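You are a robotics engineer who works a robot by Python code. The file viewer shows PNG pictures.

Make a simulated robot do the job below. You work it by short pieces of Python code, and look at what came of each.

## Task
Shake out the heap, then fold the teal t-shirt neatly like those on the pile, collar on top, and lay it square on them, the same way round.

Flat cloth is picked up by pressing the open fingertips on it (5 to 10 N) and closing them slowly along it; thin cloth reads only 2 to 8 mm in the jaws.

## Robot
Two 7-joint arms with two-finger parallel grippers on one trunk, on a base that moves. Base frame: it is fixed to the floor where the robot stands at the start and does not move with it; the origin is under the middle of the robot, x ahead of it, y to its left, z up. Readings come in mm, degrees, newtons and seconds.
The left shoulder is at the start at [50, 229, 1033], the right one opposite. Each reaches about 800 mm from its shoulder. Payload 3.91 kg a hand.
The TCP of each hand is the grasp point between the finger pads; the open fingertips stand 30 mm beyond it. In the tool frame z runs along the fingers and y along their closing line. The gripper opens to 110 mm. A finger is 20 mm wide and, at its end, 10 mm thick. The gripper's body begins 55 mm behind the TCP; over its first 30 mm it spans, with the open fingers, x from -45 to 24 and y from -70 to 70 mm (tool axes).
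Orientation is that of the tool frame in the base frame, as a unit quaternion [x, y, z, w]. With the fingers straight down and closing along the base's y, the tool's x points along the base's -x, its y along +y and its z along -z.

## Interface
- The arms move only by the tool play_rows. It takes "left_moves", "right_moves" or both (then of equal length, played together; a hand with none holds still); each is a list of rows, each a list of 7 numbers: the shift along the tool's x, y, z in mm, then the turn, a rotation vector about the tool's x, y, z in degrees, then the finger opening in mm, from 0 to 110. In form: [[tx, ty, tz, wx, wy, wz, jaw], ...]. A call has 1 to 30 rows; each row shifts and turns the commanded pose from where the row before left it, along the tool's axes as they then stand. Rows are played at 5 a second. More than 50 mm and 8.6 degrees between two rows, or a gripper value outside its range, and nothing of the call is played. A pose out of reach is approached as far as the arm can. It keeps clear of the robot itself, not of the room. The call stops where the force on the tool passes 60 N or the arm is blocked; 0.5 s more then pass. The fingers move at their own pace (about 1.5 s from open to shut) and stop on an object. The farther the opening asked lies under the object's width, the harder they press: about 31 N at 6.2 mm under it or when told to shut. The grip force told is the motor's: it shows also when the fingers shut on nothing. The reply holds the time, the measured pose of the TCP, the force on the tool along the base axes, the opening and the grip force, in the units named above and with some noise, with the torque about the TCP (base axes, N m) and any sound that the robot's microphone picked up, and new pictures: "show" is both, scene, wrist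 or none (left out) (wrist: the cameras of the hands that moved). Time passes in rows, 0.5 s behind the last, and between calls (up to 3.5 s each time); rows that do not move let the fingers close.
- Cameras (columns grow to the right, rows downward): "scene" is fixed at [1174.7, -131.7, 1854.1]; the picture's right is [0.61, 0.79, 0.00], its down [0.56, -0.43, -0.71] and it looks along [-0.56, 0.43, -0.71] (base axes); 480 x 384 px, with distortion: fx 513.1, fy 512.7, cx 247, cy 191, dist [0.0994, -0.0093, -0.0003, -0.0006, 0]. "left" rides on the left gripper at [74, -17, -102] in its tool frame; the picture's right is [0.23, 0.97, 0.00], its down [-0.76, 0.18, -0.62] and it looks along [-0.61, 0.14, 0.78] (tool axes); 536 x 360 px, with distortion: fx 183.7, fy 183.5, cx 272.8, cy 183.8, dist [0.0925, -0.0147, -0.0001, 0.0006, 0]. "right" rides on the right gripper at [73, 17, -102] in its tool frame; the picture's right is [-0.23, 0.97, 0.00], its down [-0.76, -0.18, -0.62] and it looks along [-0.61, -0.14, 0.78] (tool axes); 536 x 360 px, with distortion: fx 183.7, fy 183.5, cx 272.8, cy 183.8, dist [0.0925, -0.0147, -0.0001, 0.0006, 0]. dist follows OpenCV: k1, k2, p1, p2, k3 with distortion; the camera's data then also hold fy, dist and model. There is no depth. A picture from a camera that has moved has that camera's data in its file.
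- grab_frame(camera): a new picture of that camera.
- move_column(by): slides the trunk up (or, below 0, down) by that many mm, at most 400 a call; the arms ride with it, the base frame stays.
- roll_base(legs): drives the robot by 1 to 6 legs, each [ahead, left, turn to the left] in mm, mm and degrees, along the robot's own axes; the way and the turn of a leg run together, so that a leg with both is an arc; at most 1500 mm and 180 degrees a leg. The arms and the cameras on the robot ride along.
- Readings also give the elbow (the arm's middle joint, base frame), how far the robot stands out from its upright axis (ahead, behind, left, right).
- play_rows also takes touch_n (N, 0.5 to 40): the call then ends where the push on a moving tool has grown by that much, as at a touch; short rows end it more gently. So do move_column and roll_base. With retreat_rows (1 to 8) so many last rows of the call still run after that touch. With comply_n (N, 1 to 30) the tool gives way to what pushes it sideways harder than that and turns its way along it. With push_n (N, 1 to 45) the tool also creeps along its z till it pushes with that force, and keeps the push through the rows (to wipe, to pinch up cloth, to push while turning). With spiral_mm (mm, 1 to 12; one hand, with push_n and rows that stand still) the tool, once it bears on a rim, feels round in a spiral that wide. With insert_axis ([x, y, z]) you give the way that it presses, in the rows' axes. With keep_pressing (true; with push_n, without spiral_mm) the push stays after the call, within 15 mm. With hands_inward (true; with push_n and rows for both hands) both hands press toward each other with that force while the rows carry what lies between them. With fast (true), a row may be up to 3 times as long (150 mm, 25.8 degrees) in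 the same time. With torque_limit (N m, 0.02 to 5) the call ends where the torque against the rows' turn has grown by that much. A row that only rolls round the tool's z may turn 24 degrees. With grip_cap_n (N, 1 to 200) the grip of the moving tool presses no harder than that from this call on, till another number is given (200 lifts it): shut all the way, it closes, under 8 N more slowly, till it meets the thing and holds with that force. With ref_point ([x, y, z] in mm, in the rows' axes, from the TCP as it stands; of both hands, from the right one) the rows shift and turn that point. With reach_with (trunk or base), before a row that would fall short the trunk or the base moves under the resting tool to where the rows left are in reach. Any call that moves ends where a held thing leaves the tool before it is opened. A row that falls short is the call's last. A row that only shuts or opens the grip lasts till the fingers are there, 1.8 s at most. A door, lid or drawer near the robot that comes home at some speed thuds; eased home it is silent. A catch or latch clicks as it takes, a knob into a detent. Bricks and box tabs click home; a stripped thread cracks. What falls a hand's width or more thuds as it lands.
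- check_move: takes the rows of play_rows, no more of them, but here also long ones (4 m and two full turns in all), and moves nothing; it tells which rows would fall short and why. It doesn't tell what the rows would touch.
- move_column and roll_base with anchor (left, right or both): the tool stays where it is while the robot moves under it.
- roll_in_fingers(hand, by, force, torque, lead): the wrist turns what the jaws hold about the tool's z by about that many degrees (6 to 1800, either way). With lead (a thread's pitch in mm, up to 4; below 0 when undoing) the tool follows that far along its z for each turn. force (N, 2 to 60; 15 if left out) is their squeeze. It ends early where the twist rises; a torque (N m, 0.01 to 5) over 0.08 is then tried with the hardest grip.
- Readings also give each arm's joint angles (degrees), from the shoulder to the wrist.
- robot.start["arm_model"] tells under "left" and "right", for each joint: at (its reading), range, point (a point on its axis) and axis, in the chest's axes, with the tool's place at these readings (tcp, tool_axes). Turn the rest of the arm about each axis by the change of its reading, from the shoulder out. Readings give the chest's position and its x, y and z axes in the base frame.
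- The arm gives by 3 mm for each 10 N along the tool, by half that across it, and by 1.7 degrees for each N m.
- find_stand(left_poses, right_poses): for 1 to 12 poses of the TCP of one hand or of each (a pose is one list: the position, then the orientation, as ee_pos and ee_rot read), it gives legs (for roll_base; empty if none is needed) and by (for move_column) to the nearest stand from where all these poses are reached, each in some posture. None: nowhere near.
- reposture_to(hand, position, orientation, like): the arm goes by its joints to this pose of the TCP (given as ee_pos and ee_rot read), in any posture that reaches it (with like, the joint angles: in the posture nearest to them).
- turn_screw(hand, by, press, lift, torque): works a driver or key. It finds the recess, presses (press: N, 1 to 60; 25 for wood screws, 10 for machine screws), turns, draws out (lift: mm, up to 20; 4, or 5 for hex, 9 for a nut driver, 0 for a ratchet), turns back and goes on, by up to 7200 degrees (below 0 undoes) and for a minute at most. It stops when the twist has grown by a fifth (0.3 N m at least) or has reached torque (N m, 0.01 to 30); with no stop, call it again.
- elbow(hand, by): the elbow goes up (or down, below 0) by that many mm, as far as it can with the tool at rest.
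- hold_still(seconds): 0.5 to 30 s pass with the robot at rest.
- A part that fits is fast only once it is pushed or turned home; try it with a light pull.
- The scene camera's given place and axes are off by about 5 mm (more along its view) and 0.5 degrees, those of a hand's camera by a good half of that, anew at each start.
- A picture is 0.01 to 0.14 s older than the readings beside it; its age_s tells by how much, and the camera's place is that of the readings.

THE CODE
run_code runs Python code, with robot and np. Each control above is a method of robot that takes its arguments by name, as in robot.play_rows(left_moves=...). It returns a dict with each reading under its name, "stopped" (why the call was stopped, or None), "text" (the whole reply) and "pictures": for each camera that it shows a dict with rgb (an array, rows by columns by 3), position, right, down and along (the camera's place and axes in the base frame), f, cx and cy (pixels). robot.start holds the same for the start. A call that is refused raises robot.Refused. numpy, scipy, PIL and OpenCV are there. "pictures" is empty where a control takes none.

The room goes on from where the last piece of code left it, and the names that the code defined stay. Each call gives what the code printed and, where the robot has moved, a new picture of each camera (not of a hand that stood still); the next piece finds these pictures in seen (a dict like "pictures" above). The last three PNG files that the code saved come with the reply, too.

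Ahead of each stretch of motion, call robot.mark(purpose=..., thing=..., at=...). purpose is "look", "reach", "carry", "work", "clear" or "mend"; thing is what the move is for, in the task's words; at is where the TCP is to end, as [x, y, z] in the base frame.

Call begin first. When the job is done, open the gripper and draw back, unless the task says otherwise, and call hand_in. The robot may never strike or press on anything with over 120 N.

Request:
begin()

```text
The code runs in /workdir/runs/start0.
clock: 0.0
left_ee_pos: [387.6, 417.1, 1058.2]
left_ee_rot: [0.001, 1.0, 0.001, 0.001]
left_ft_force: [0.0, 0.0, 0.0]
left_torque: [0.0, 0.0, 0.0]
left_gripper_width: 110.0
left_grasp_force: 0.0
left_joint angles: [-10.8, 121.6, 25.0, 95.0, 122.1, -97.8, 17.2]
left_elbow: [100.0, 487.9, 1196.1]
right_ee_pos: [284.8, 51.5, 1041.4]
right_ee_rot: [0.002, 1.0, -0.001, 0.001]
right_ft_force: [0.0, 0.0, 0.0]
right_torque: [0.0, 0.0, 0.0]
right_gripper_width: 110.0
right_grasp_force: 0.1
right_joint angles: [102.6, 0.7, -63.3, 101.7, -70.9, 112.8, -72.0]
right_elbow: [351.1, -215.2, 1109.2]
trunk travel left (down, up): [-253.0, 250.0]
robot x, y, heading: [0.7, -1.1, 0.1]
stands out: [430.0, 300.0, 560.0, 300.0]
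chest position: [0.0, -0.1, 1032.8]
chest axes: [[1.0, 0.0, 0.0], [0.0, 1.0, 0.0], [0.0, 0.0, 1.0]]
at 0 s; pictures: scene, right, left
```

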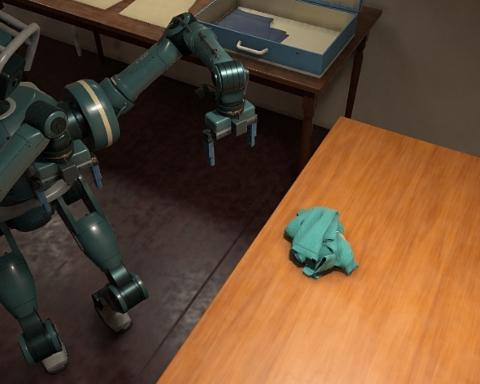

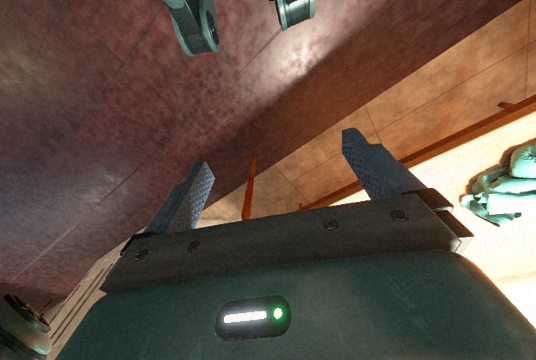

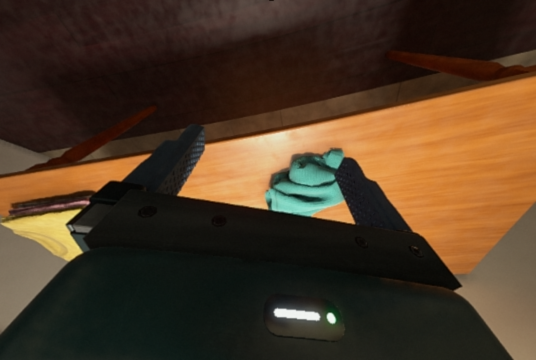

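```python
import json, os
print(os.getcwd(), os.listdir('.'))
s=robot.start
for k,v in s.items():
    if k not in ('pictures',):
        print(k, ':', v if k!='text' else '...')
for c,p in s['pictures'].items():
    print(c,{k:(v if k!='rgb' else v.shape) for k,v in p.items()})
from PIL import Image
def up(img,name,k=3):
    im=Image.fromarray(img); im=im.resize((im.width*k,im.height*k),Image.LANCZOS); im.save(name)
up(s['pictures']['scene']['rgb'],'scene.png')
up(s['pictures']['left']['rgb'],'left.png')
up(s['pictures']['right']['rgb'],'right.png')
print([a for a in dir(robot) if not a.startswith('_')])
```

```text
/workdir/runs/start0 ['now.json', '.link', '.new', '.mark', '.shown', 'printed.txt', 'pics']
stopped : None
text : ...
clock : 0.0
left_ee_pos : [387.6, 417.1, 1058.2]
left_ee_rot : [0.001, 1.0, 0.001, 0.001]
left_ft_force : [0.0, 0.0, 0.0]
left_torque : [0.0, 0.0, 0.0]
left_gripper_width : 110.0
left_grasp_force : 0.0
left_joint angles : [-10.8, 121.6, 25.0, 95.0, 122.1, -97.8, 17.2]
left_elbow : [100.0, 487.9, 1196.1]
right_ee_pos : [284.8, 51.5, 1041.4]
right_ee_rot : [0.002, 1.0, -0.001, 0.001]
right_ft_force : [0.0, 0.0, 0.0]
right_torque : [0.0, 0.0, 0.0]
right_gripper_width : 110.0
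right_grasp_force : 0.1
right_joint angles : [102.6, 0.7, -63.3, 101.7, -70.9, 112.8, -72.0]
right_elbow : [351.1, -215.2, 1109.2]
trunk travel left (down, up) : [-253.0, 250.0]
robot x, y, heading : [0.7, -1.1, 0.1]
stands out : [430.0, 300.0, 560.0, 300.0]
chest position : [0.0, -0.1, 1032.8]
chest axes : [[1.0, 0.0, 0.0], [0.0, 1.0, 0.0], [0.0, 0.0, 1.0]]
arm_model : {'left': {'at': [-10.84, 121.65, 24.97, 94.96, 122.14, -97.8, 17.16], 'range': [[-66.0, 170.0], [-23.0, 147.0], [-147.0, 147.0], [2.0, 144.0], [-164.0, 164.0], [-115.0, 115.0], [-172.0, 172.0]], 'point': [[50.0, 164.6, 0.0], [50.0, 229.0, 0.0], [59.2, 308.2, 47.9], [99.7, 488.5, 163.4], [194.2, 476.8, 187.2], [387.1, 416.8, 215.2], [387.2, 416.9, 160.2]], 'axis': [[0.0, -1.0, 0.0], [0.9822, 0.0, -0.1881], [-0.0987, -0.8513, -0.5153], [0.2695, 0.4756, -0.8373], [-0.9458, 0.2943, -0.1373], [-0.2968, -0.9549, -0.0027], [-0.0023, -0.0021, 1.0]], 'slides': [False, False, False, False, False, False, False], 'tcp': [387.5, 417.2, 25.2], 'tool_axes': [[-1.0, 0.0017, -0.0023], [0.0017, 1.0, 0.0021], [0.0023, 0.0021, -1.0]]}, 'right': {'at': [102.56, 0.71, -63.34, 101.71, -70.9, 112.84, -71.97], 'range': [[-66.0, 170.0], [-23.0, 147.0], [-147.0, 147.0], [2.0, 144.0], [-164.0, 164.0], [-115.0, 115.0], [-172.0, 172.0]], 'point': [[50.0, -164.6, 0.0], [50.0, -229.0, 0.0], [140.8, -230.1, 20.2], [350.8, -215.0, 76.2], [342.4, -127.3, 119.4], [284.7, 51.7, 198.4], [284.7, 51.6, 143.4]], 'axis': [[0.0, -1.0, 0.0], [0.2175, 0.0, -0.9761], [0.976, -0.0124, 0.2175], [-0.1998, -0.4487, 0.8711], [-0.283, 0.8775, 0.3871], [-0.9518, -0.3067, -0.0006], [0.001, -0.001, -1.0]], 'slides': [False, False, False, False, False, False, False], 'tcp': [284.8, 51.5, 8.4], 'tool_axes': [[-1.0, 0.003, -0.001], [0.003, 1.0, -0.001], [0.001,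 -0.001, -1.0]]}}
scene {'position': array([1174.7, -131.7, 1854.1]), 'right': array([0.6096, 0.7927, 0.    ]), 'down': array([ 0.5605, -0.431 , -0.7072]), 'along': array([-0.5606,  0.4311, -0.707 ]), 'f': 513.1, 'cx': 247.0, 'cy': 191.0, 'fy': 512.7, 'dist': array([ 0.0994, -0.0093, -0.0003, -0.0006,  0.    ]), 'model': 'radial', 'age_s': 0.066, 'rgb': (384, 480, 3)}
right {'position': array([ 210.3,   68.5, 1144.6]), 'right': array([2.291e-01, 9.734e-01, 8.000e-04]), 'down': array([ 0.7611, -0.1797,  0.6232]), 'along': array([ 0.6068, -0.1422, -0.782 ]), 'f': 183.7, 'cx': 272.8, 'cy': 183.8, 'fy': 183.5, 'dist': array([ 0.0925, -0.0147, -0.0001,  0.0006,  0.    ]), 'model': 'radial', 'age_s': 0.027, 'rgb': (360, 536, 3)}
left {'position': array([ 314.1,  399.5, 1160.1]), 'right': array([-0.2264,  0.974 ,  0.0036]), 'down': array([0.7608, 0.1746, 0.625 ]), 'along': array([ 0.6082,  0.1443, -0.7806]), 'f': 183.7, 'cx': 272.8, 'cy': 183.8, 'fy': 183.5, 'dist': array([ 0.0925, -0.0147, -0.0001,  0.0006,  0.    ]), 'model': 'radial', 'age_s': 0.022, 'rgb': (360, 536, 3)}
['Refused', 'start']
at 0 s; pictures: scene.png, left.png, right.png
```

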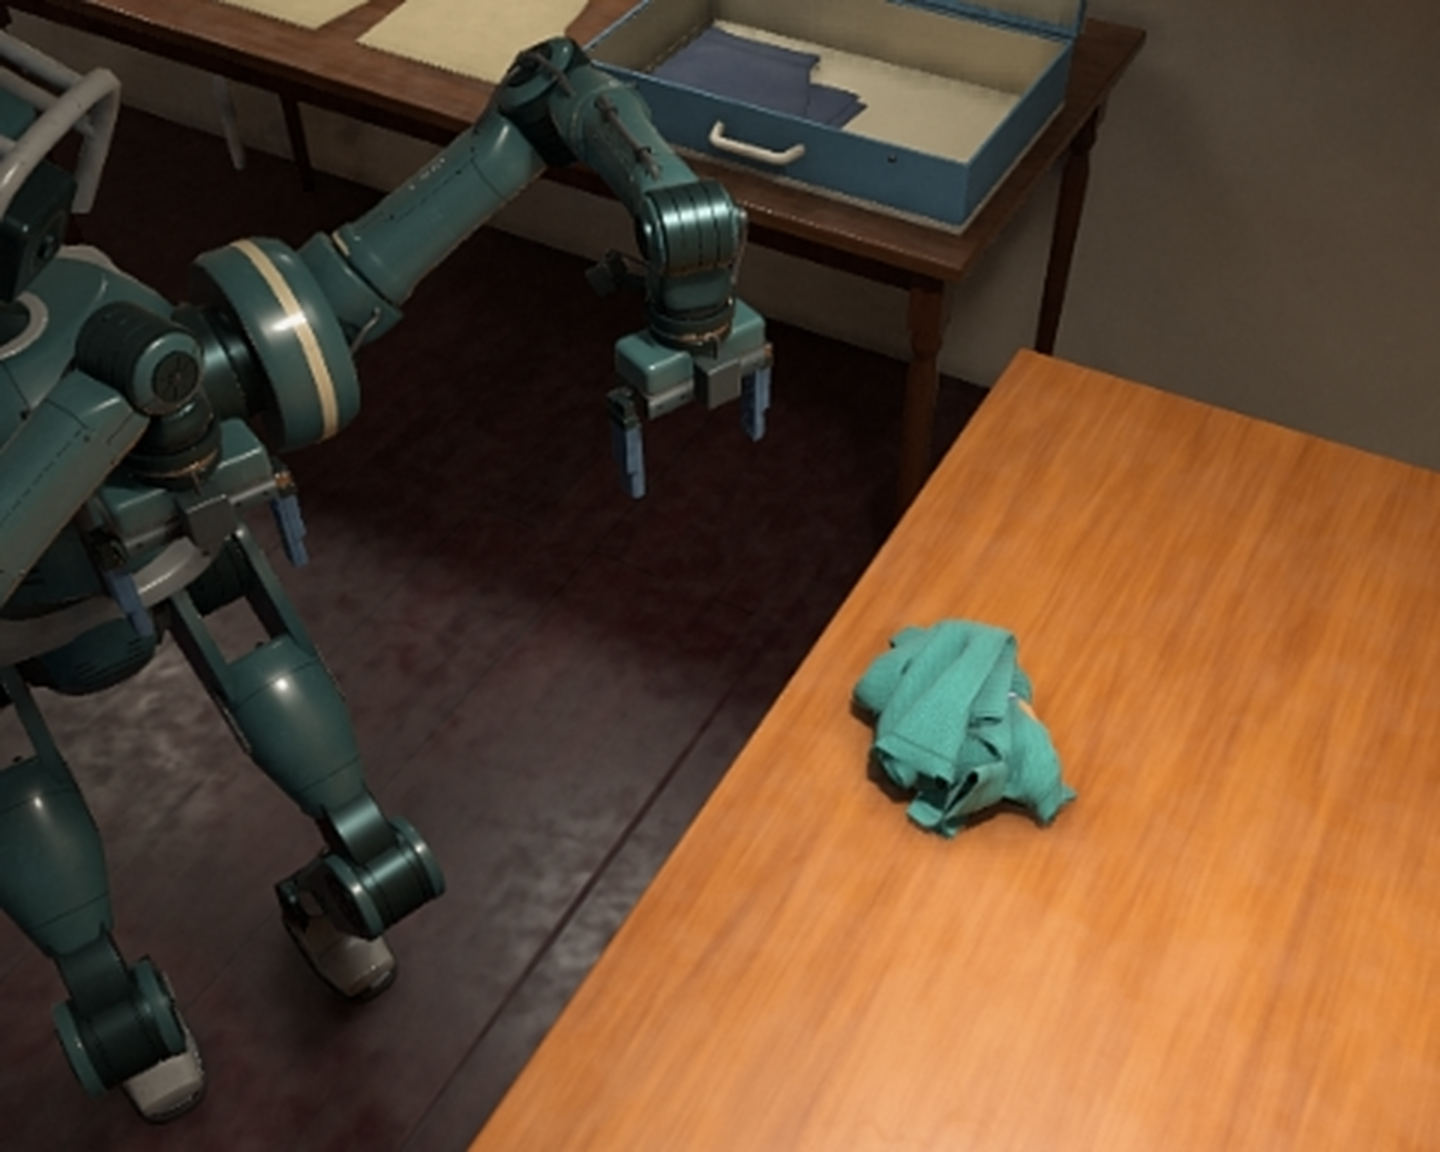

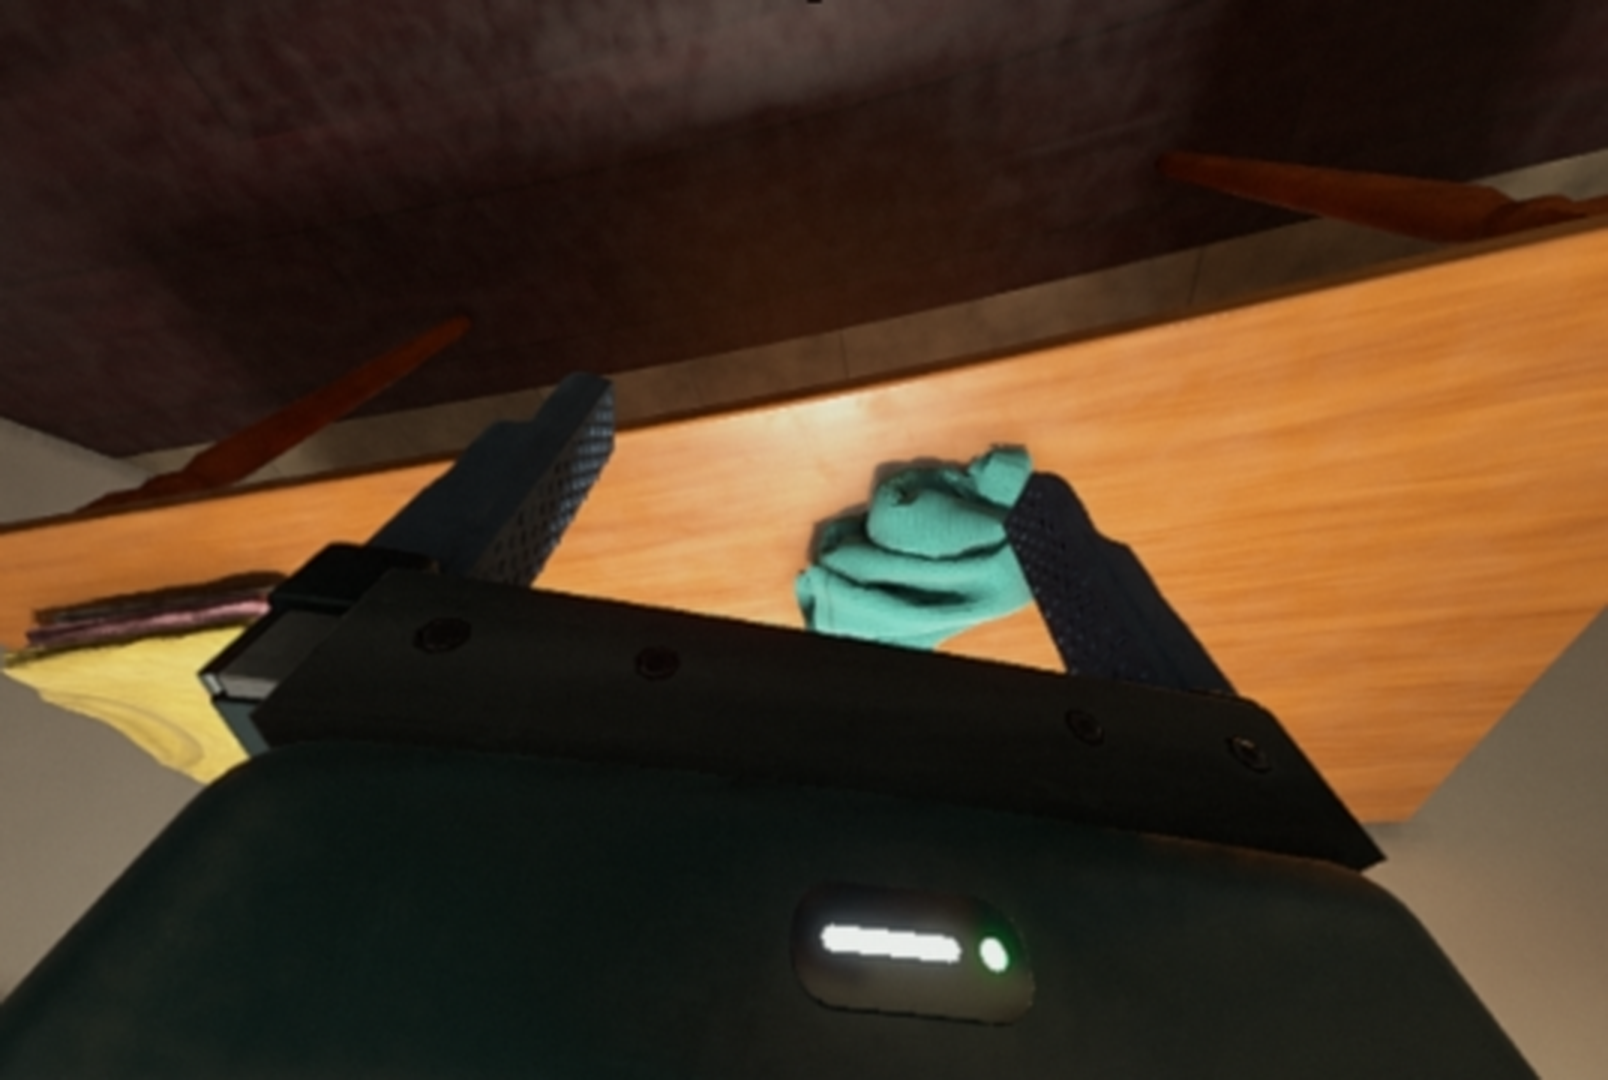

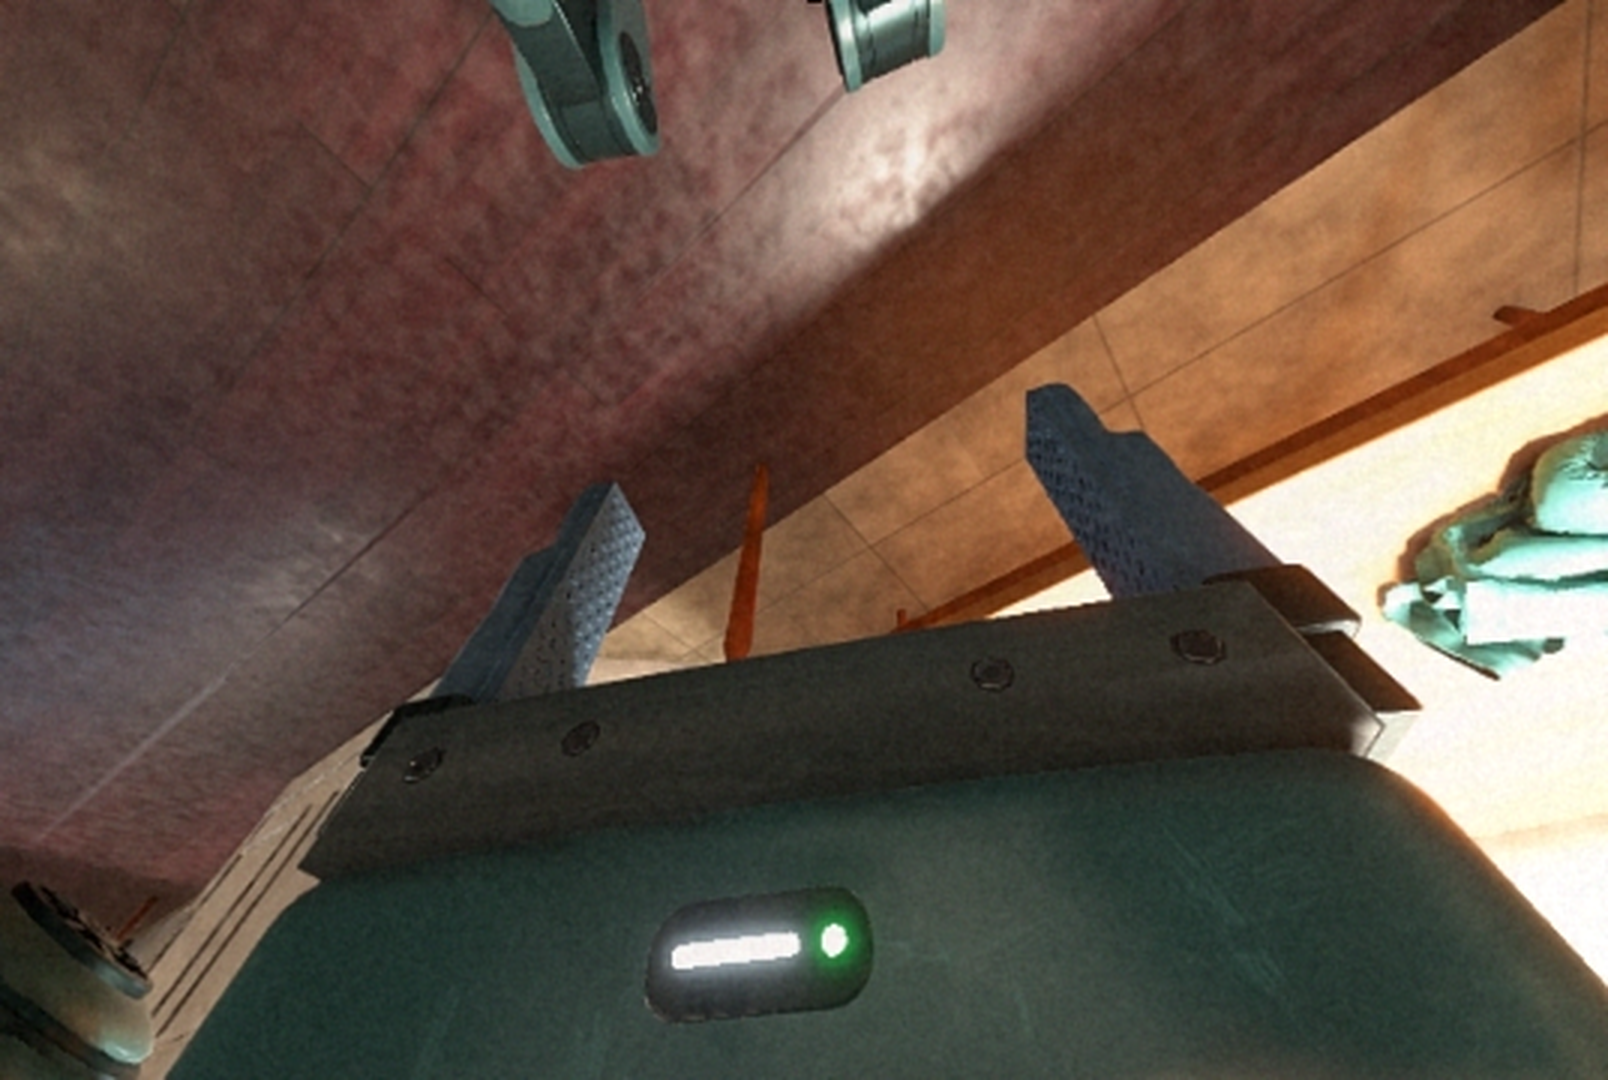

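```python
import cv2
from scipy.spatial.transform import Rotation as Rot
np.set_printoptions(precision=1,suppress=True,linewidth=160)
def K(p): return np.array([[p['f'],0,p['cx']],[0,p.get('fy',p['f']),p['cy']],[0,0,1.]])
def Rc(p):
    M=np.array([p['right'],p['down'],p['along']],float).T
    U,_,Vt=np.linalg.svd(M); return U@Vt
def ray(p,u,v):
    n=cv2.undistortPointsIter(np.array([[[u,v]]],float),K(p),np.array(p['dist'],float),None,None,(3,100,1e-9))[0,0]
    d=Rc(p)@np.array([n[0],n[1],1.]); return d/np.linalg.norm(d)
def onz(p,u,v,z):
    d=ray(p,u,v); o=np.array(p['position'],float); return o+d*(z-o[2])/d[2]
def proj(p,X):
    X=np.atleast_2d(np.array(X,float)); c=(X-np.array(p['position']))@Rc(p)
    x=c[:,0]/c[:,2]; y=c[:,1]/c[:,2]; k=p['dist']; r2=x*x+y*y
    f=1+k[0]*r2+k[1]*r2**2
    xd=x*f+2*k[2]*x*y+k[3]*(r2+2*x*x); yd=y*f+k[2]*(r2+2*y*y)+2*k[3]*x*y
    out=np.stack([p['f']*xd+p['cx'],p.get('fy',p['f'])*yd+p['cy']],1)
    out[(c[:,2]<=1)|(r2>4.2)]=-1e4
    return out
def tri(obs):
    A=np.zeros((3,3));b=np.zeros(3)
    for p,u,v in obs:
        d=ray(p,u,v);M=np.eye(3)-np.outer(d,d);A+=M;b+=M@np.array(p['position'])
    X=np.linalg.solve(A,b)
    return X,[round(float(np.linalg.norm(np.cross(ray(p,u,v),X-p['position']))),1) for p,u,v in obs]
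def ortho(p,z,xr,yr,res=1.0,grid=100,name=None):
    # top view: up = +x, left = +y
    xs=np.arange(xr[1],xr[0],-res); ys=np.arange(yr[1],yr[0],-res)
    Y,X=np.meshgrid(ys,xs); P=np.stack([X.ravel(),Y.ravel(),np.full(X.size,z)],1)
    uv=proj(p,P).astype(np.float32)
    im=cv2.remap(p['rgb'],uv[:,0].reshape(X.shape),uv[:,1].reshape(X.shape),cv2.INTER_CUBIC)
    im=np.ascontiguousarray(im)
    if grid:
        ov=im.copy()
        for x in range(int(np.ceil(xr[0]/grid))*grid,int(xr[1]),grid):
            r=int((xr[1]-x)/res); cv2.line(ov,(0,r),(im.shape[1],r),(255,255,255),1); cv2.putText(im,str(x),(2,r-2),0,0.45,(255,255,0),1); cv2.putText(ov,str(x),(2,r-2),0,0.45,(255,255,0),1)
        for y in range(int(np.ceil(yr[0]/grid))*grid,int(yr[1]),grid):
            c=int((yr[1]-y)/res); cv2.line(ov,(c,0),(c,im.shape[0]),(255,255,255),1); cv2.putText(im,str(y),(c+2,12),0,0.45,(255,255,0),1); cv2.putText(ov,str(y),(c+2,12),0,0.45,(255,255,0),1)
        im=cv2.addWeighted(im,0.7,ov,0.3,0)
    if name: Image.fromarray(im).save(name)
    return im
P0=s['pictures']
def plane(p,a,b):
    n=np.cross(ray(p,*a),ray(p,*b)); n/=np.linalg.norm(n); return n,n@p['position']
n1,d1=plane(P0['scene'],(1020/3,351/3),(470/3,1150/3))
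n2,d2=plane(P0['left'],(620/3,432/3),(1600/3,230/3))
for y in (-200,0,400,800):
    print(y,np.linalg.solve(np.array([n1,n2,[0,1,0]]),[d1,d2,y]))
```

```text
-200 [ 759.6 -200.   775.3]
0 [670.4   0.  773.6]
400 [492.2 400.  770.3]
800 [313.9 800.  766.9]
at 0 s; pictures: none, as the robot has not moved
```

```python
ZT=770
ortho(P0['scene'],ZT,(200,1400),(-400,1200),1.25,name='o1.png')
ortho(P0['left'],ZT,(200,1800),(-1000,1400),2,name='o2.png')
for nm,(u,v) in dict(corner=(1020/3,351/3),farr=(1439/3,468/3),heap=(960/3,740/3)).items(): print(nm,onz(P0['scene'],u,v,ZT))
print(onz(P0['left'],1410/3,820/3,ZT),onz(P0['left'],1600/3,610/3,ZT))
```

```text
corner [ 223.7 1007.   770. ]
farr [ 637.6 1203.8  770. ]
heap [602.7 555.8 770. ]
[ 884.  1327.1  770. ] [ 528.  1162.7  770. ]
at 0 s; pictures: o1.png, o2.png
```

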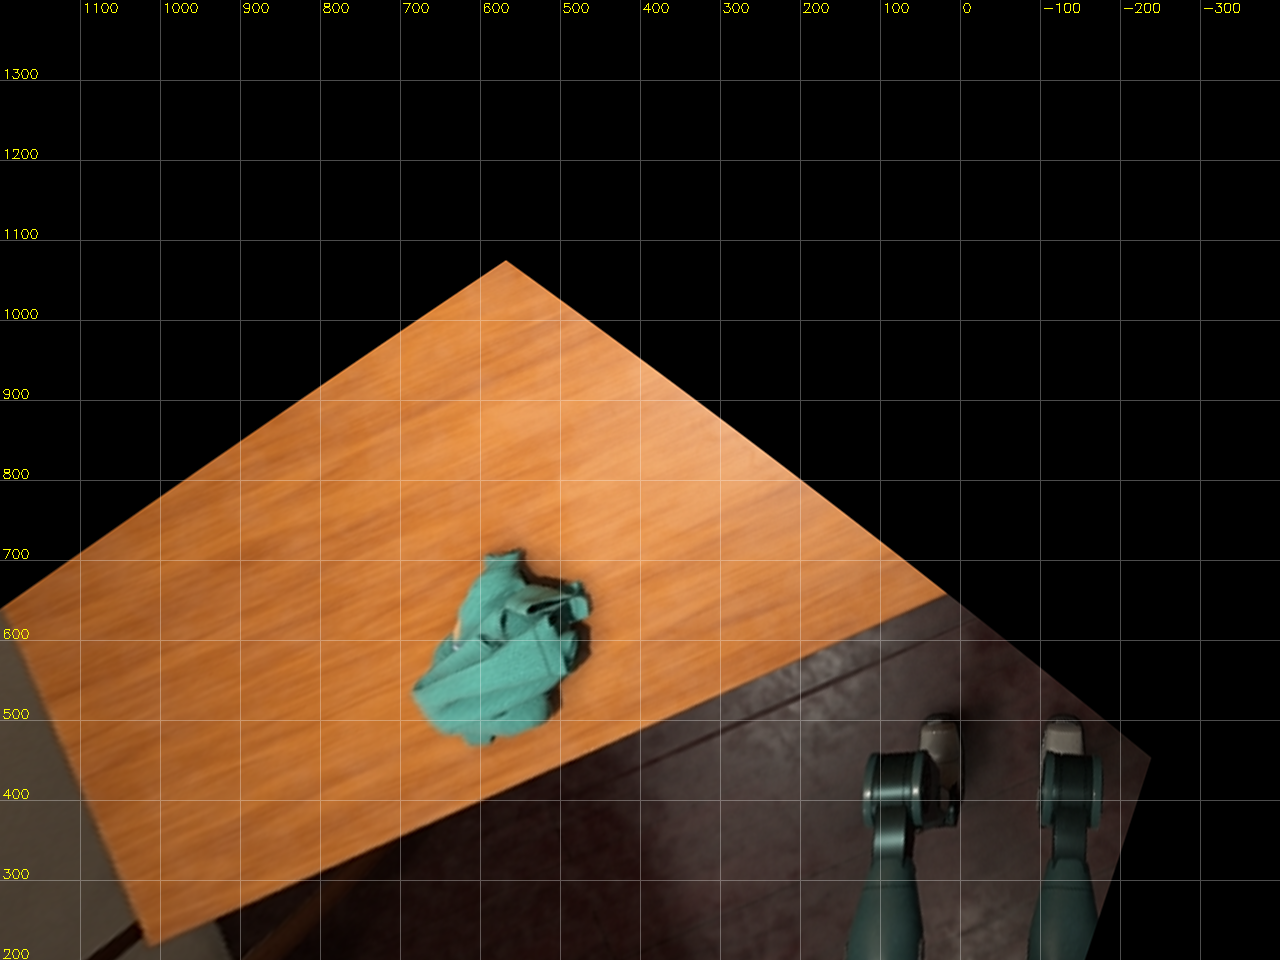

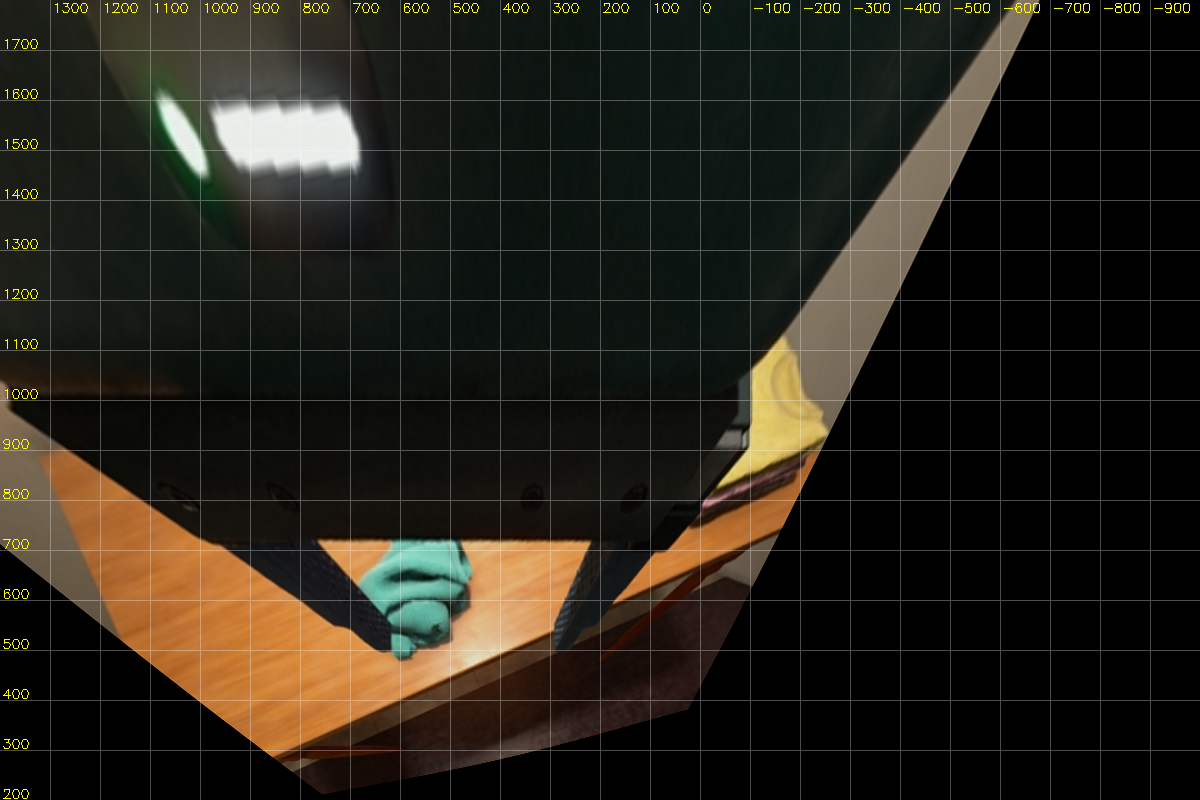

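```python
TH=np.radians(24.3)
RT=np.array([[np.cos(TH),-np.sin(TH),0],[np.sin(TH),np.cos(TH),0],[0,0,1]])
def T(X): return np.array(X,float)@RT      # base -> table frame (u,v,z)
def B(U): return np.array(U,float)@RT.T    # table -> base
def tp(p):
    q=dict(p); 
    for k in ('position','right','down','along'): q[k]=T(p[k])
    return q
print('edge',T(onz(P0['scene'],1020/3,351/3,ZT)),T(onz(P0['scene'],470/3,1150/3,ZT)))
print('kneeL',tri([(P0['scene'],392/3,875/3),(P0['right'],885/3,20/3)]))
print('kneeR',tri([(P0['scene'],120/3,1025/3),(P0['right'],600/3,80/3)]))
def ony(p,u,v,y):
    d=ray(p,u,v); o=np.array(p['position'],float); return o+d*(y-o[1])/d[1]
for nm,(u,v) in dict(ring=(160,590),pelvis=(120,690),chest=(100,300)).items(): print(nm,ony(P0['scene'],u/3,v/3,0))
print('hipL',ony(P0['scene'],235/3,540/3,100), 'thigh',ony(P0['scene'],320/3,700/3,100))
print('foot',onz(P0['scene'],385/3,990/3,20),onz(P0['scene'],190/3,1110/3,20))
print('table legs',T(onz(P0['left'],1165/3,160/3,0)),T(onz(P0['left'],468/3,322/3,0)))
for z in (770,800,830):
    print(z,[T(onz(P0['left'],u/3,v/3,z)) for u,v in [(35,612),(280,575),(5,660),(205,782)]])
im=Image.fromarray(P0['left']['rgb'][170:280,0:130]); im.resize((1300,1100),Image.BICUBIC).save('a.png')
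fs=[robot.grab_frame(camera='scene')['pictures']['scene'] for i in range(6)]
avg=np.mean([f['rgb'] for f in fs],0).astype(np.uint8)
Image.fromarray(avg[195:295,270:370]).resize((1100,1100),Image.BICUBIC).save('b.png')
Image.fromarray(np.clip((avg[60:384,0:200]/255.)**0.6*255,0,255).astype(np.uint8)).resize((800,1296),Image.BICUBIC).save('c.png')
```

```text
edge [618.3 825.7 770. ] [ 609.8 -254.3  770. ]
kneeL (array([181.8, 145.5, 430. ]), [7.9, 7.9])
kneeR (array([ 157.5, -139.3,  406.7]), [0.5, 0.5])
ring [ 391.5    0.  1137.7]
pelvis [-14.1   0.  666.2]
chest [ 520.2    0.  1432.6]
hipL [196.3 100.  975.5] thigh [303.2 100.  873.7]
foot [ 50.  143.7  20. ] [  48.1 -118.4   20. ]
table legs [661.8 780.9   0. ] [ 664.1 -501.2    0. ]
770 [array([ 688.4, -515. ,  770. ]), array([ 690.4, -291.7,  770. ]), array([ 735. , -599.7,  770. ]), array([ 959.7, -613.3,  770. ])]
800 [array([ 670.1, -457.3,  800. ]), array([ 672. , -251.2,  800. ]), array([ 713.1, -535.5,  800. ]), array([ 920.5, -548.1,  800. ])]
830 [array([ 651.8, -399.6,  830. ]), array([ 653.5, -210.7,  830. ]), array([ 691.2, -471.4,  830. ]), array([ 881.4, -482.9,  830. ])]
at 0 s; pictures: a.png, b.png, c.png
```

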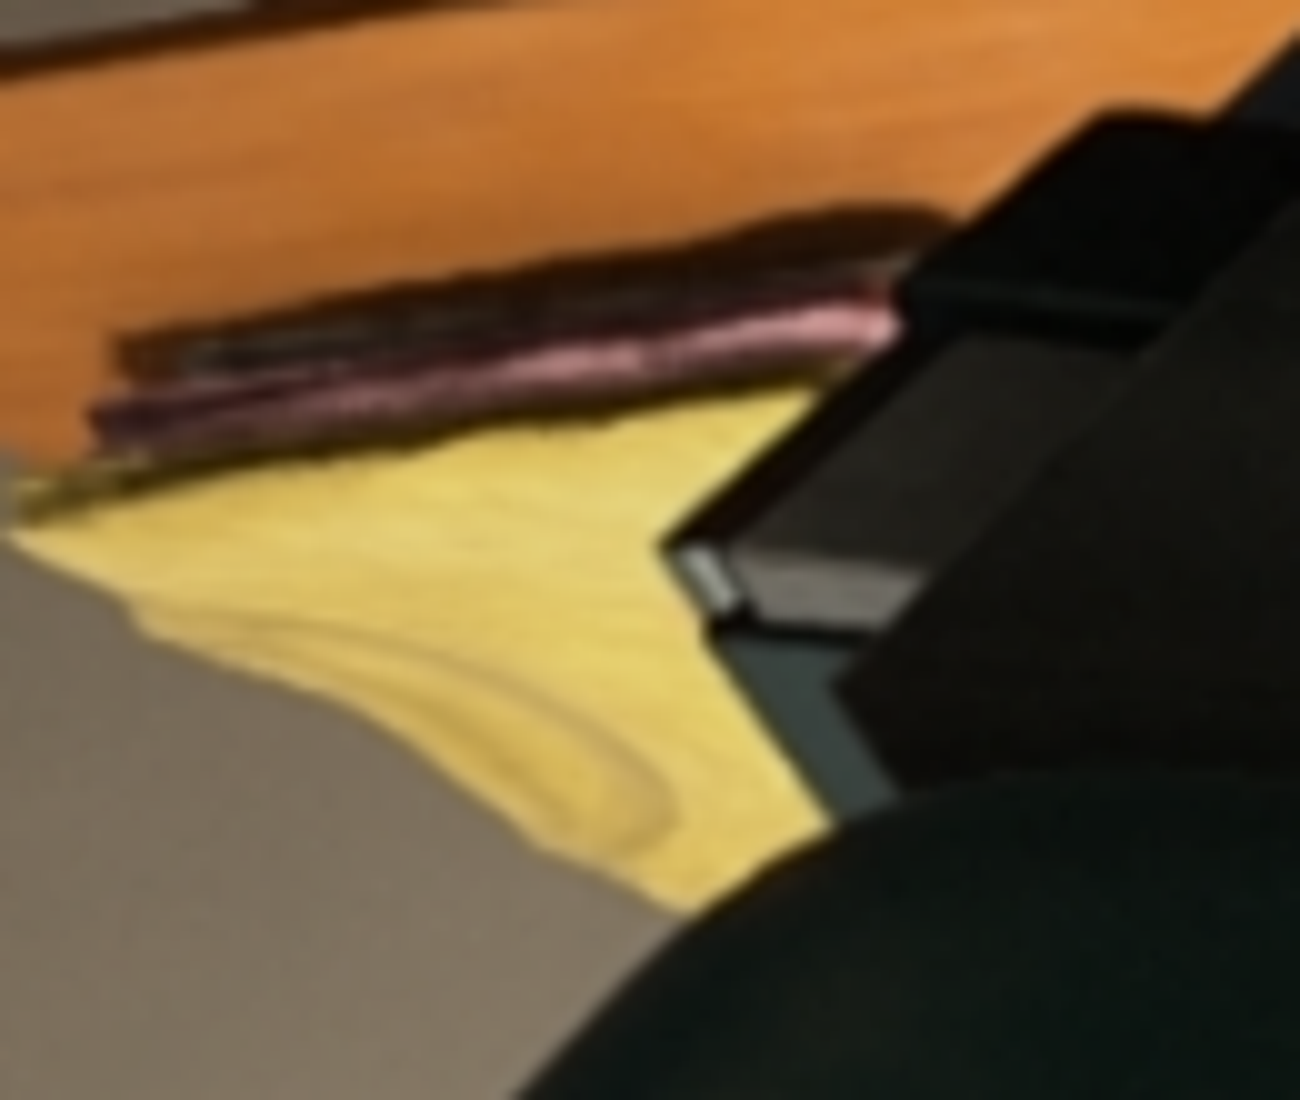

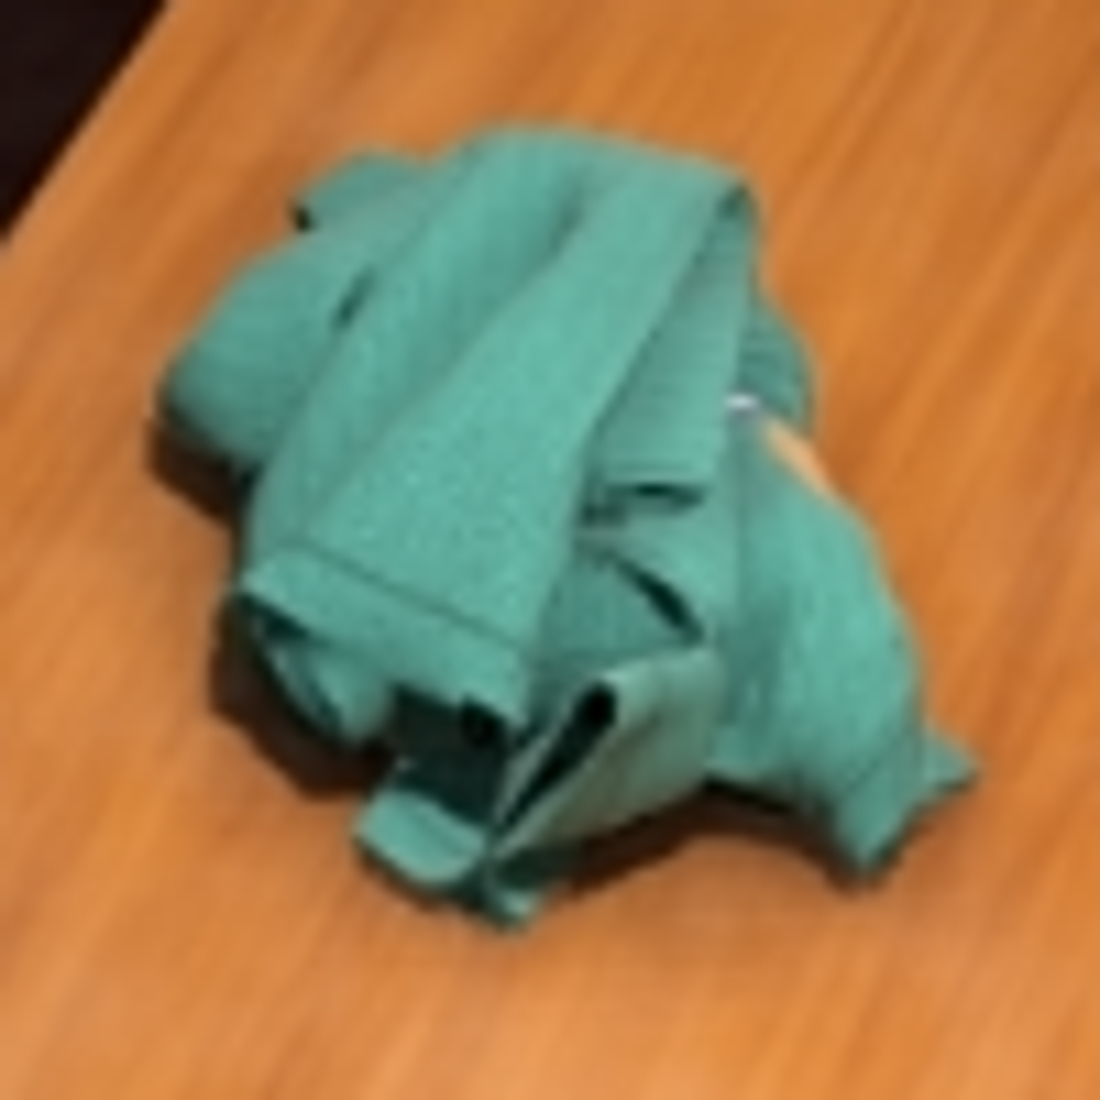

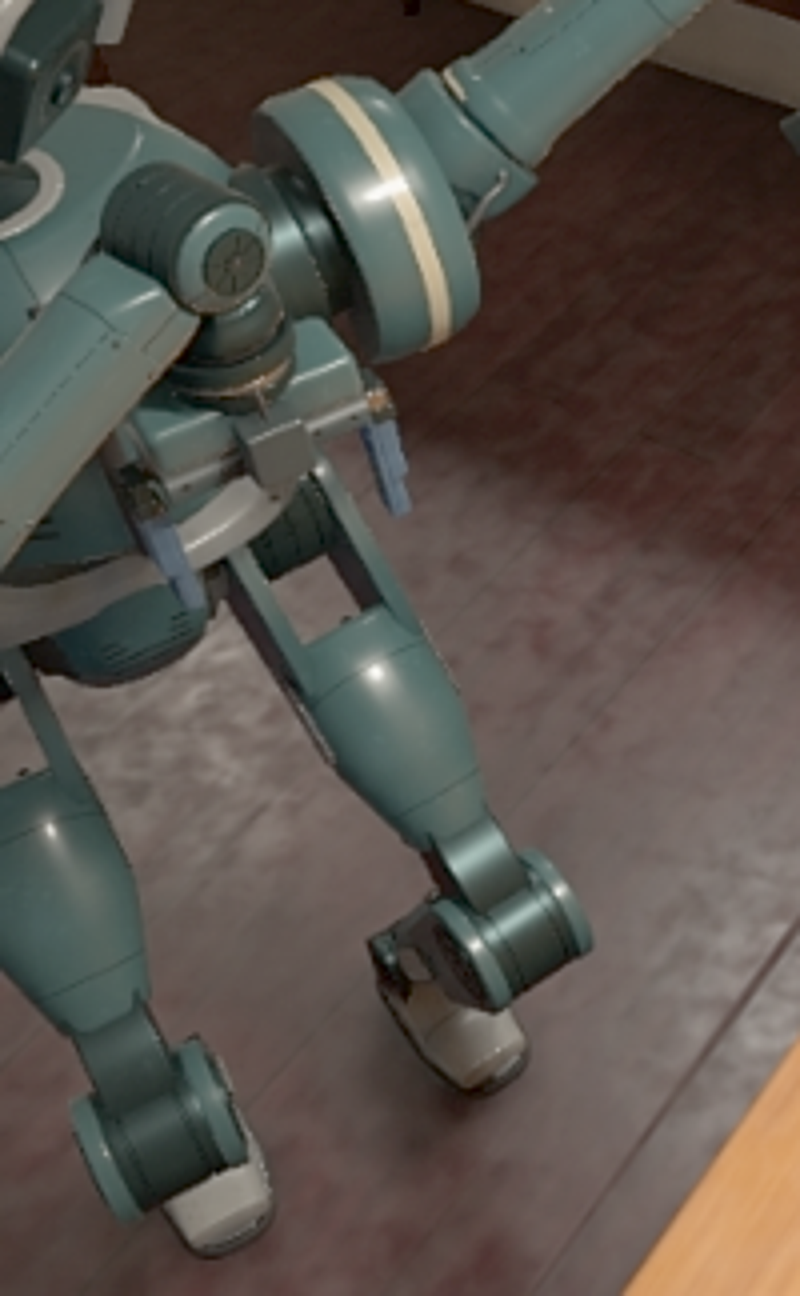

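```python
TH=np.radians(23.9)
RT=np.array([[np.cos(TH),-np.sin(TH),0],[np.sin(TH),np.cos(TH),0],[0,0,1]])
print('edge',T(onz(P0['scene'],1020/3,351/3,ZT)),T(onz(P0['scene'],470/3,1150/3,ZT)))
print('side table',T(onz(P0['scene'],960/3,275/3,750)),T(onz(P0['scene'],300/3,75/3,750)))
from scipy.spatial.transform import Slerp
ST={'r':s}
LOG=[]
def upd(r,quiet=False):
    if 'left_ee_pos' in r or 'right_ee_pos' in r:
        d=dict(ST['r']); d.update(r); ST['r']=d
    LOG.append(r)
    if not quiet: rep()
    return r
def pose(h):
    r=ST['r']; return T(r[h+'_ee_pos']), RT.T@Rot.from_quat(r[h+'_ee_rot']).as_matrix()
def rep():
    r=ST['r']
    print('t',r['clock'],'stopped',r.get('stopped'),'| base',T(list(r['robot x, y, heading'][:2])+[0])[:2],round(r['robot x, y, heading'][2]-np.degrees(TH),1),'chest z',r['chest position'][2])
    for h in ('left','right'):
        p,R=pose(h)
        print(' ',h,p,'z',np.round(R[:,2],2).tolist(),'y',np.round(R[:,1],2).tolist(),'F',T(r[h+'_ft_force']),'w',r[h+'_gripper_width'],'g',r[h+'_grasp_force'],'q',r[h+'_joint angles'],'el',T(r[h+'_elbow']))
def ori(yaw=0,pitch=0,roll=0):
    # table frame. 0,0,0: fingers down, closing along v, camera on the robot's side.
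    # pitch>0 leans the fingers forward, roll>0 leans them to the left; yaw turns all about the upright
    R0=np.diag([-1.,1,-1])
    return Rot.from_euler('z',yaw,degrees=True).as_matrix()@Rot.from_euler('y',-pitch,degrees=True).as_matrix()@Rot.from_euler('x',roll,degrees=True).as_matrix()@R0
def torows(p0,R0,poses):
    rows=[]
    for p,R,j in poses:
        rows.append([*map(float,R0.T@(p-p0)),*map(float,Rot.from_matrix(R0.T@R).as_rotvec(degrees=True)),float(np.clip(j,0,110))]); p0,R0=p,R
    return rows
JAW={'left':110.,'right':110.}
def dense(h,wps,smooth=0.12):
    p0,R0=pose(h); P=[p0];Rs=[R0];J=[JAW[h]]
    for w in wps:
        P.append(np.array(w[0],float) if w[0] is not None else P[-1]); Rs.append(w[1] if len(w)>1 and w[1] is not None else Rs[-1]); J.append(w[2] if len(w)>2 and w[2] is not None else J[-1])
    return np.array(P),Rot.from_matrix(np.array(Rs)),np.array(J,float)
def plan(left=None,right=None,step=40,ang=7.5,ease=True,blend=0.0):
    D={h:dense(h,w) for h,w in (('left',left),('right',right)) if w is not None}
    n=len(next(iter(D.values()))[0])
    cost=np.zeros(n-1)
    for P,Rs,J in D.values():
        assert len(P)==n
        cost=np.maximum(cost,np.maximum(np.linalg.norm(np.diff(P,axis=0),axis=1)/step,np.degrees((Rs[:-1].inv()*Rs[1:]).magnitude())/ang))
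    cost=np.maximum(cost,1e-3); tt=np.r_[0,np.cumsum(cost)]
    N=max(1,int(np.ceil(tt[-1]+(1.0 if ease else 0))))
    w=np.ones(N)
    if ease and N>2: w[0]=w[-1]=0.5
    ts=np.clip(np.cumsum(w)/w.sum()*tt[-1],0,tt[-1])
    out={}
    for h,(P,Rs,J) in D.items():
        f=lambda t:np.stack([np.interp(t,tt,P[:,i]) for i in range(3)],1)
        pp=f(ts)
        if blend>0:
            b=np.minimum(blend,np.minimum(ts,tt[-1]-ts))
            pp=np.mean([f(ts+b*k) for k in np.linspace(-1,1,9)],0)
        RR=Slerp(tt,Rs)(ts).as_matrix(); jj=np.interp(ts,tt,J)
        out[h]=list(zip(pp,RR,jj))
    return out
def rowsof(pl): return {h+'_moves':torows(*pose(h),v) for h,v in pl.items()}
def chk(left=None,right=None,**k):
    pl=plan(left,right,**k); a=rowsof(pl)
    if len(next(iter(a.values())))>30:
        n=len(next(iter(pl.values()))); idx=np.unique(np.linspace(0,n-1,30).round().astype(int))
        a=rowsof({h:[v[i] for i in idx] for h,v in pl.items()})
    r=robot.check_move(**a); print(r['text']); return r
def run(pl,quiet=False,**kw):
    a=rowsof(pl); n=len(next(iter(a.values())))
    m=int(np.ceil(n/30)); sz=int(np.ceil(n/m))
    for i in range(0,n,sz):
        r=upd(robot.play_rows(**{k:v[i:i+sz] for k,v in a.items()},**kw),True)
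        if r['stopped']: break
    for h,v in pl.items(): JAW[h]=v[-1][2]
    if not quiet:
        rep()
        extra=[l for l in r['text'].split('\n') if not l.startswith(('left_','right_','clock','trunk','robot x','stands','chest'))]
        if extra: print(extra)
    return r
def go(left=None,right=None,step=40,ang=7.5,ease=True,blend=0.0,quiet=False,**kw):
    return run(plan(left,right,step,ang,ease,blend),quiet,**kw)
def mark(purpose,thing,U): robot.mark(purpose=purpose,thing=thing,at=[round(float(x),1) for x in B(U)])
def grab(c,n=4):
    fs=[robot.grab_frame(camera=c)['pictures'][c] for i in range(n)]
    p=dict(fs[-1]); p['rgb']=np.mean([f['rgb'] for f in fs],0).round().astype(np.uint8); return tp(p)
def crop(p,box,k,name,gamma=1.0,ticks=True):
    x0,y0,x1,y1=box; a=p['rgb'][y0:y1,x0:x1]
    a=np.clip((a/255.)**gamma*255,0,255).astype(np.uint8)
    im=np.array(Image.fromarray(a).resize(((x1-x0)*k,(y1-y0)*k),Image.BICUBIC))
    if ticks:
        st=10 if k>=6 else 20
        for x in range((x0//st+1)*st,x1,st):
            c=int((x-x0+.5)*k); cv2.line(im,(c,0),(c,8),(255,255,0),1); cv2.putText(im,str(x),(c-12,22),0,0.4,(255,255,0),1)
        for y in range((y0//st+1)*st,y1,st):
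            c=int((y-y0+.5)*k); cv2.line(im,(0,c),(8,c),(255,255,0),1); cv2.putText(im,str(y),(10,c+4),0,0.4,(255,255,0),1)
    Image.fromarray(im).save(name)
def drive(u,v,hd=0,**kw):
    x,y,h=ST['r']['robot x, y, heading']; d=B([u,v,0])[:2]-[x,y]; a=np.radians(h)
    d=np.array([[np.cos(a),np.sin(a)],[-np.sin(a),np.cos(a)]])@d
    th=np.radians(hd+np.degrees(TH)-h)
    if abs(th)>1e-4:
        V=np.array([[np.sin(th),-(1-np.cos(th))],[1-np.cos(th),np.sin(th)]])/th; d=np.linalg.solve(V,d)
    return upd(robot.roll_base(legs=[[float(d[0]),float(d[1]),float(np.degrees(th))]],**kw))
rep()
r=robot.find_stand(left_poses=[[*map(float,B([800,400,800])),*map(float,Rot.from_matrix(RT@ori()).as_quat())]],right_poses=[[*map(float,B([800,100,800])),*map(float,Rot.from_matrix(RT@ori()).as_quat())]])
print(r['text'])
```

```text
edge [612.5 830.  770. ] [ 611.6 -250.   770. ]
side table [481.6 967.7 750. ] [-564.8  970.8  750. ]
t 0.0 stopped None | base [ 0.2 -1.3] -23.8 chest z 1032.8
  left [ 523.3  224.3 1058.2] z [0.0, 0.0, -1.0] y [0.41, 0.91, 0.0] F [0. 0. 0.] w 110.0 g 0.0 q [-10.8, 121.6, 25.0, 95.0, 122.1, -97.8, 17.2] el [ 289.1  405.6 1196.1]
  right [ 281.2  -68.3 1041.4] z [0.0, -0.0, -1.0] y [0.41, 0.91, -0.0] F [0. 0. 0.] w 110.0 g 0.1 q [102.6, 0.7, -63.3, 101.7, -70.9, 112.8, -72.0] el [ 233.8 -339.  1109.2]
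legs: [[300.0, 300.0, 0.0]]
by: 0.0
at 0 s; pictures: scene
```

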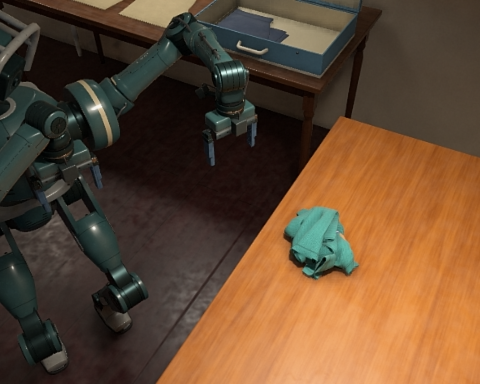

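```python
mark('reach','teal t-shirt',[645,251,1041])
r=drive(360,200)
S=grab('scene');L=grab('left');Rr=grab('right')
crop(Rr,(0,0,536,360),3,'a.png');crop(L,(0,0,536,360),3,'b.png')
print(r['text'])
```

```text
t 3.2 stopped None | base [357.8 203.3] 0.1 chest z 1033.1
  left [ 743.9  620.3 1058. ] z [0.0, 0.0, -1.0] y [-0.0, 1.0, 0.0] F [ 0.2  0.1 -0.1] w 110.0 g 0.0 q [-10.8, 121.7, 25.0, 95.0, 122.1, -97.8, 17.2] el [ 455.9  690.4 1196. ]
  right [ 643.   254.5 1041.3] z [-0.0, -0.0, -1.0] y [-0.0, 1.0, -0.0] F [-0.  -0.1 -0.1] w 110.0 g 0.0 q [102.6, 0.7, -63.3, 101.7, -70.9, 112.8, -72.0] el [ 710.2  -11.8 1109. ]
clock: 3.2
left_ee_pos: [428.8, 868.5, 1058.0]
left_ee_rot: [-0.209, 0.978, 0.001, 0.001]
left_ft_force: [0.1, 0.2, -0.1]
left_torque: [-0.02, 0.02, 0.0]
left_gripper_width: 110.0
left_grasp_force: 0.0
left_joint angles: [-10.8, 121.7, 25.0, 95.0, 122.1, -97.8, 17.2]
left_elbow: [137.1, 815.9, 1196.0]
right_ee_pos: [484.7, 493.2, 1041.3]
right_ee_rot: [-0.208, 0.978, -0.001, 0.0]
right_ft_force: [0.0, -0.1, -0.1]
right_torque: [0.01, 0.0, 0.0]
right_gripper_width: 110.0
right_grasp_force: 0.0
right_joint angles: [102.6, 0.7, -63.3, 101.7, -70.9, 112.8, -72.0]
right_elbow: [654.1, 277.0, 1109.0]
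trunk travel left (down, up): [-253.0, 250.0]
robot x, y, heading: [244.8, 330.8, 24.0]
stands out: [430.0, 300.0, 560.0, 300.0]
chest position: [246.2, 329.4, 1033.1]
chest axes: [[0.9122, 0.4097, -0.0002], [-0.4097, 0.9122, -0.0003], [0.0001, 0.0003, 1.0]]
at 3 s; pictures: scene, right, left, a.png, b.png
```

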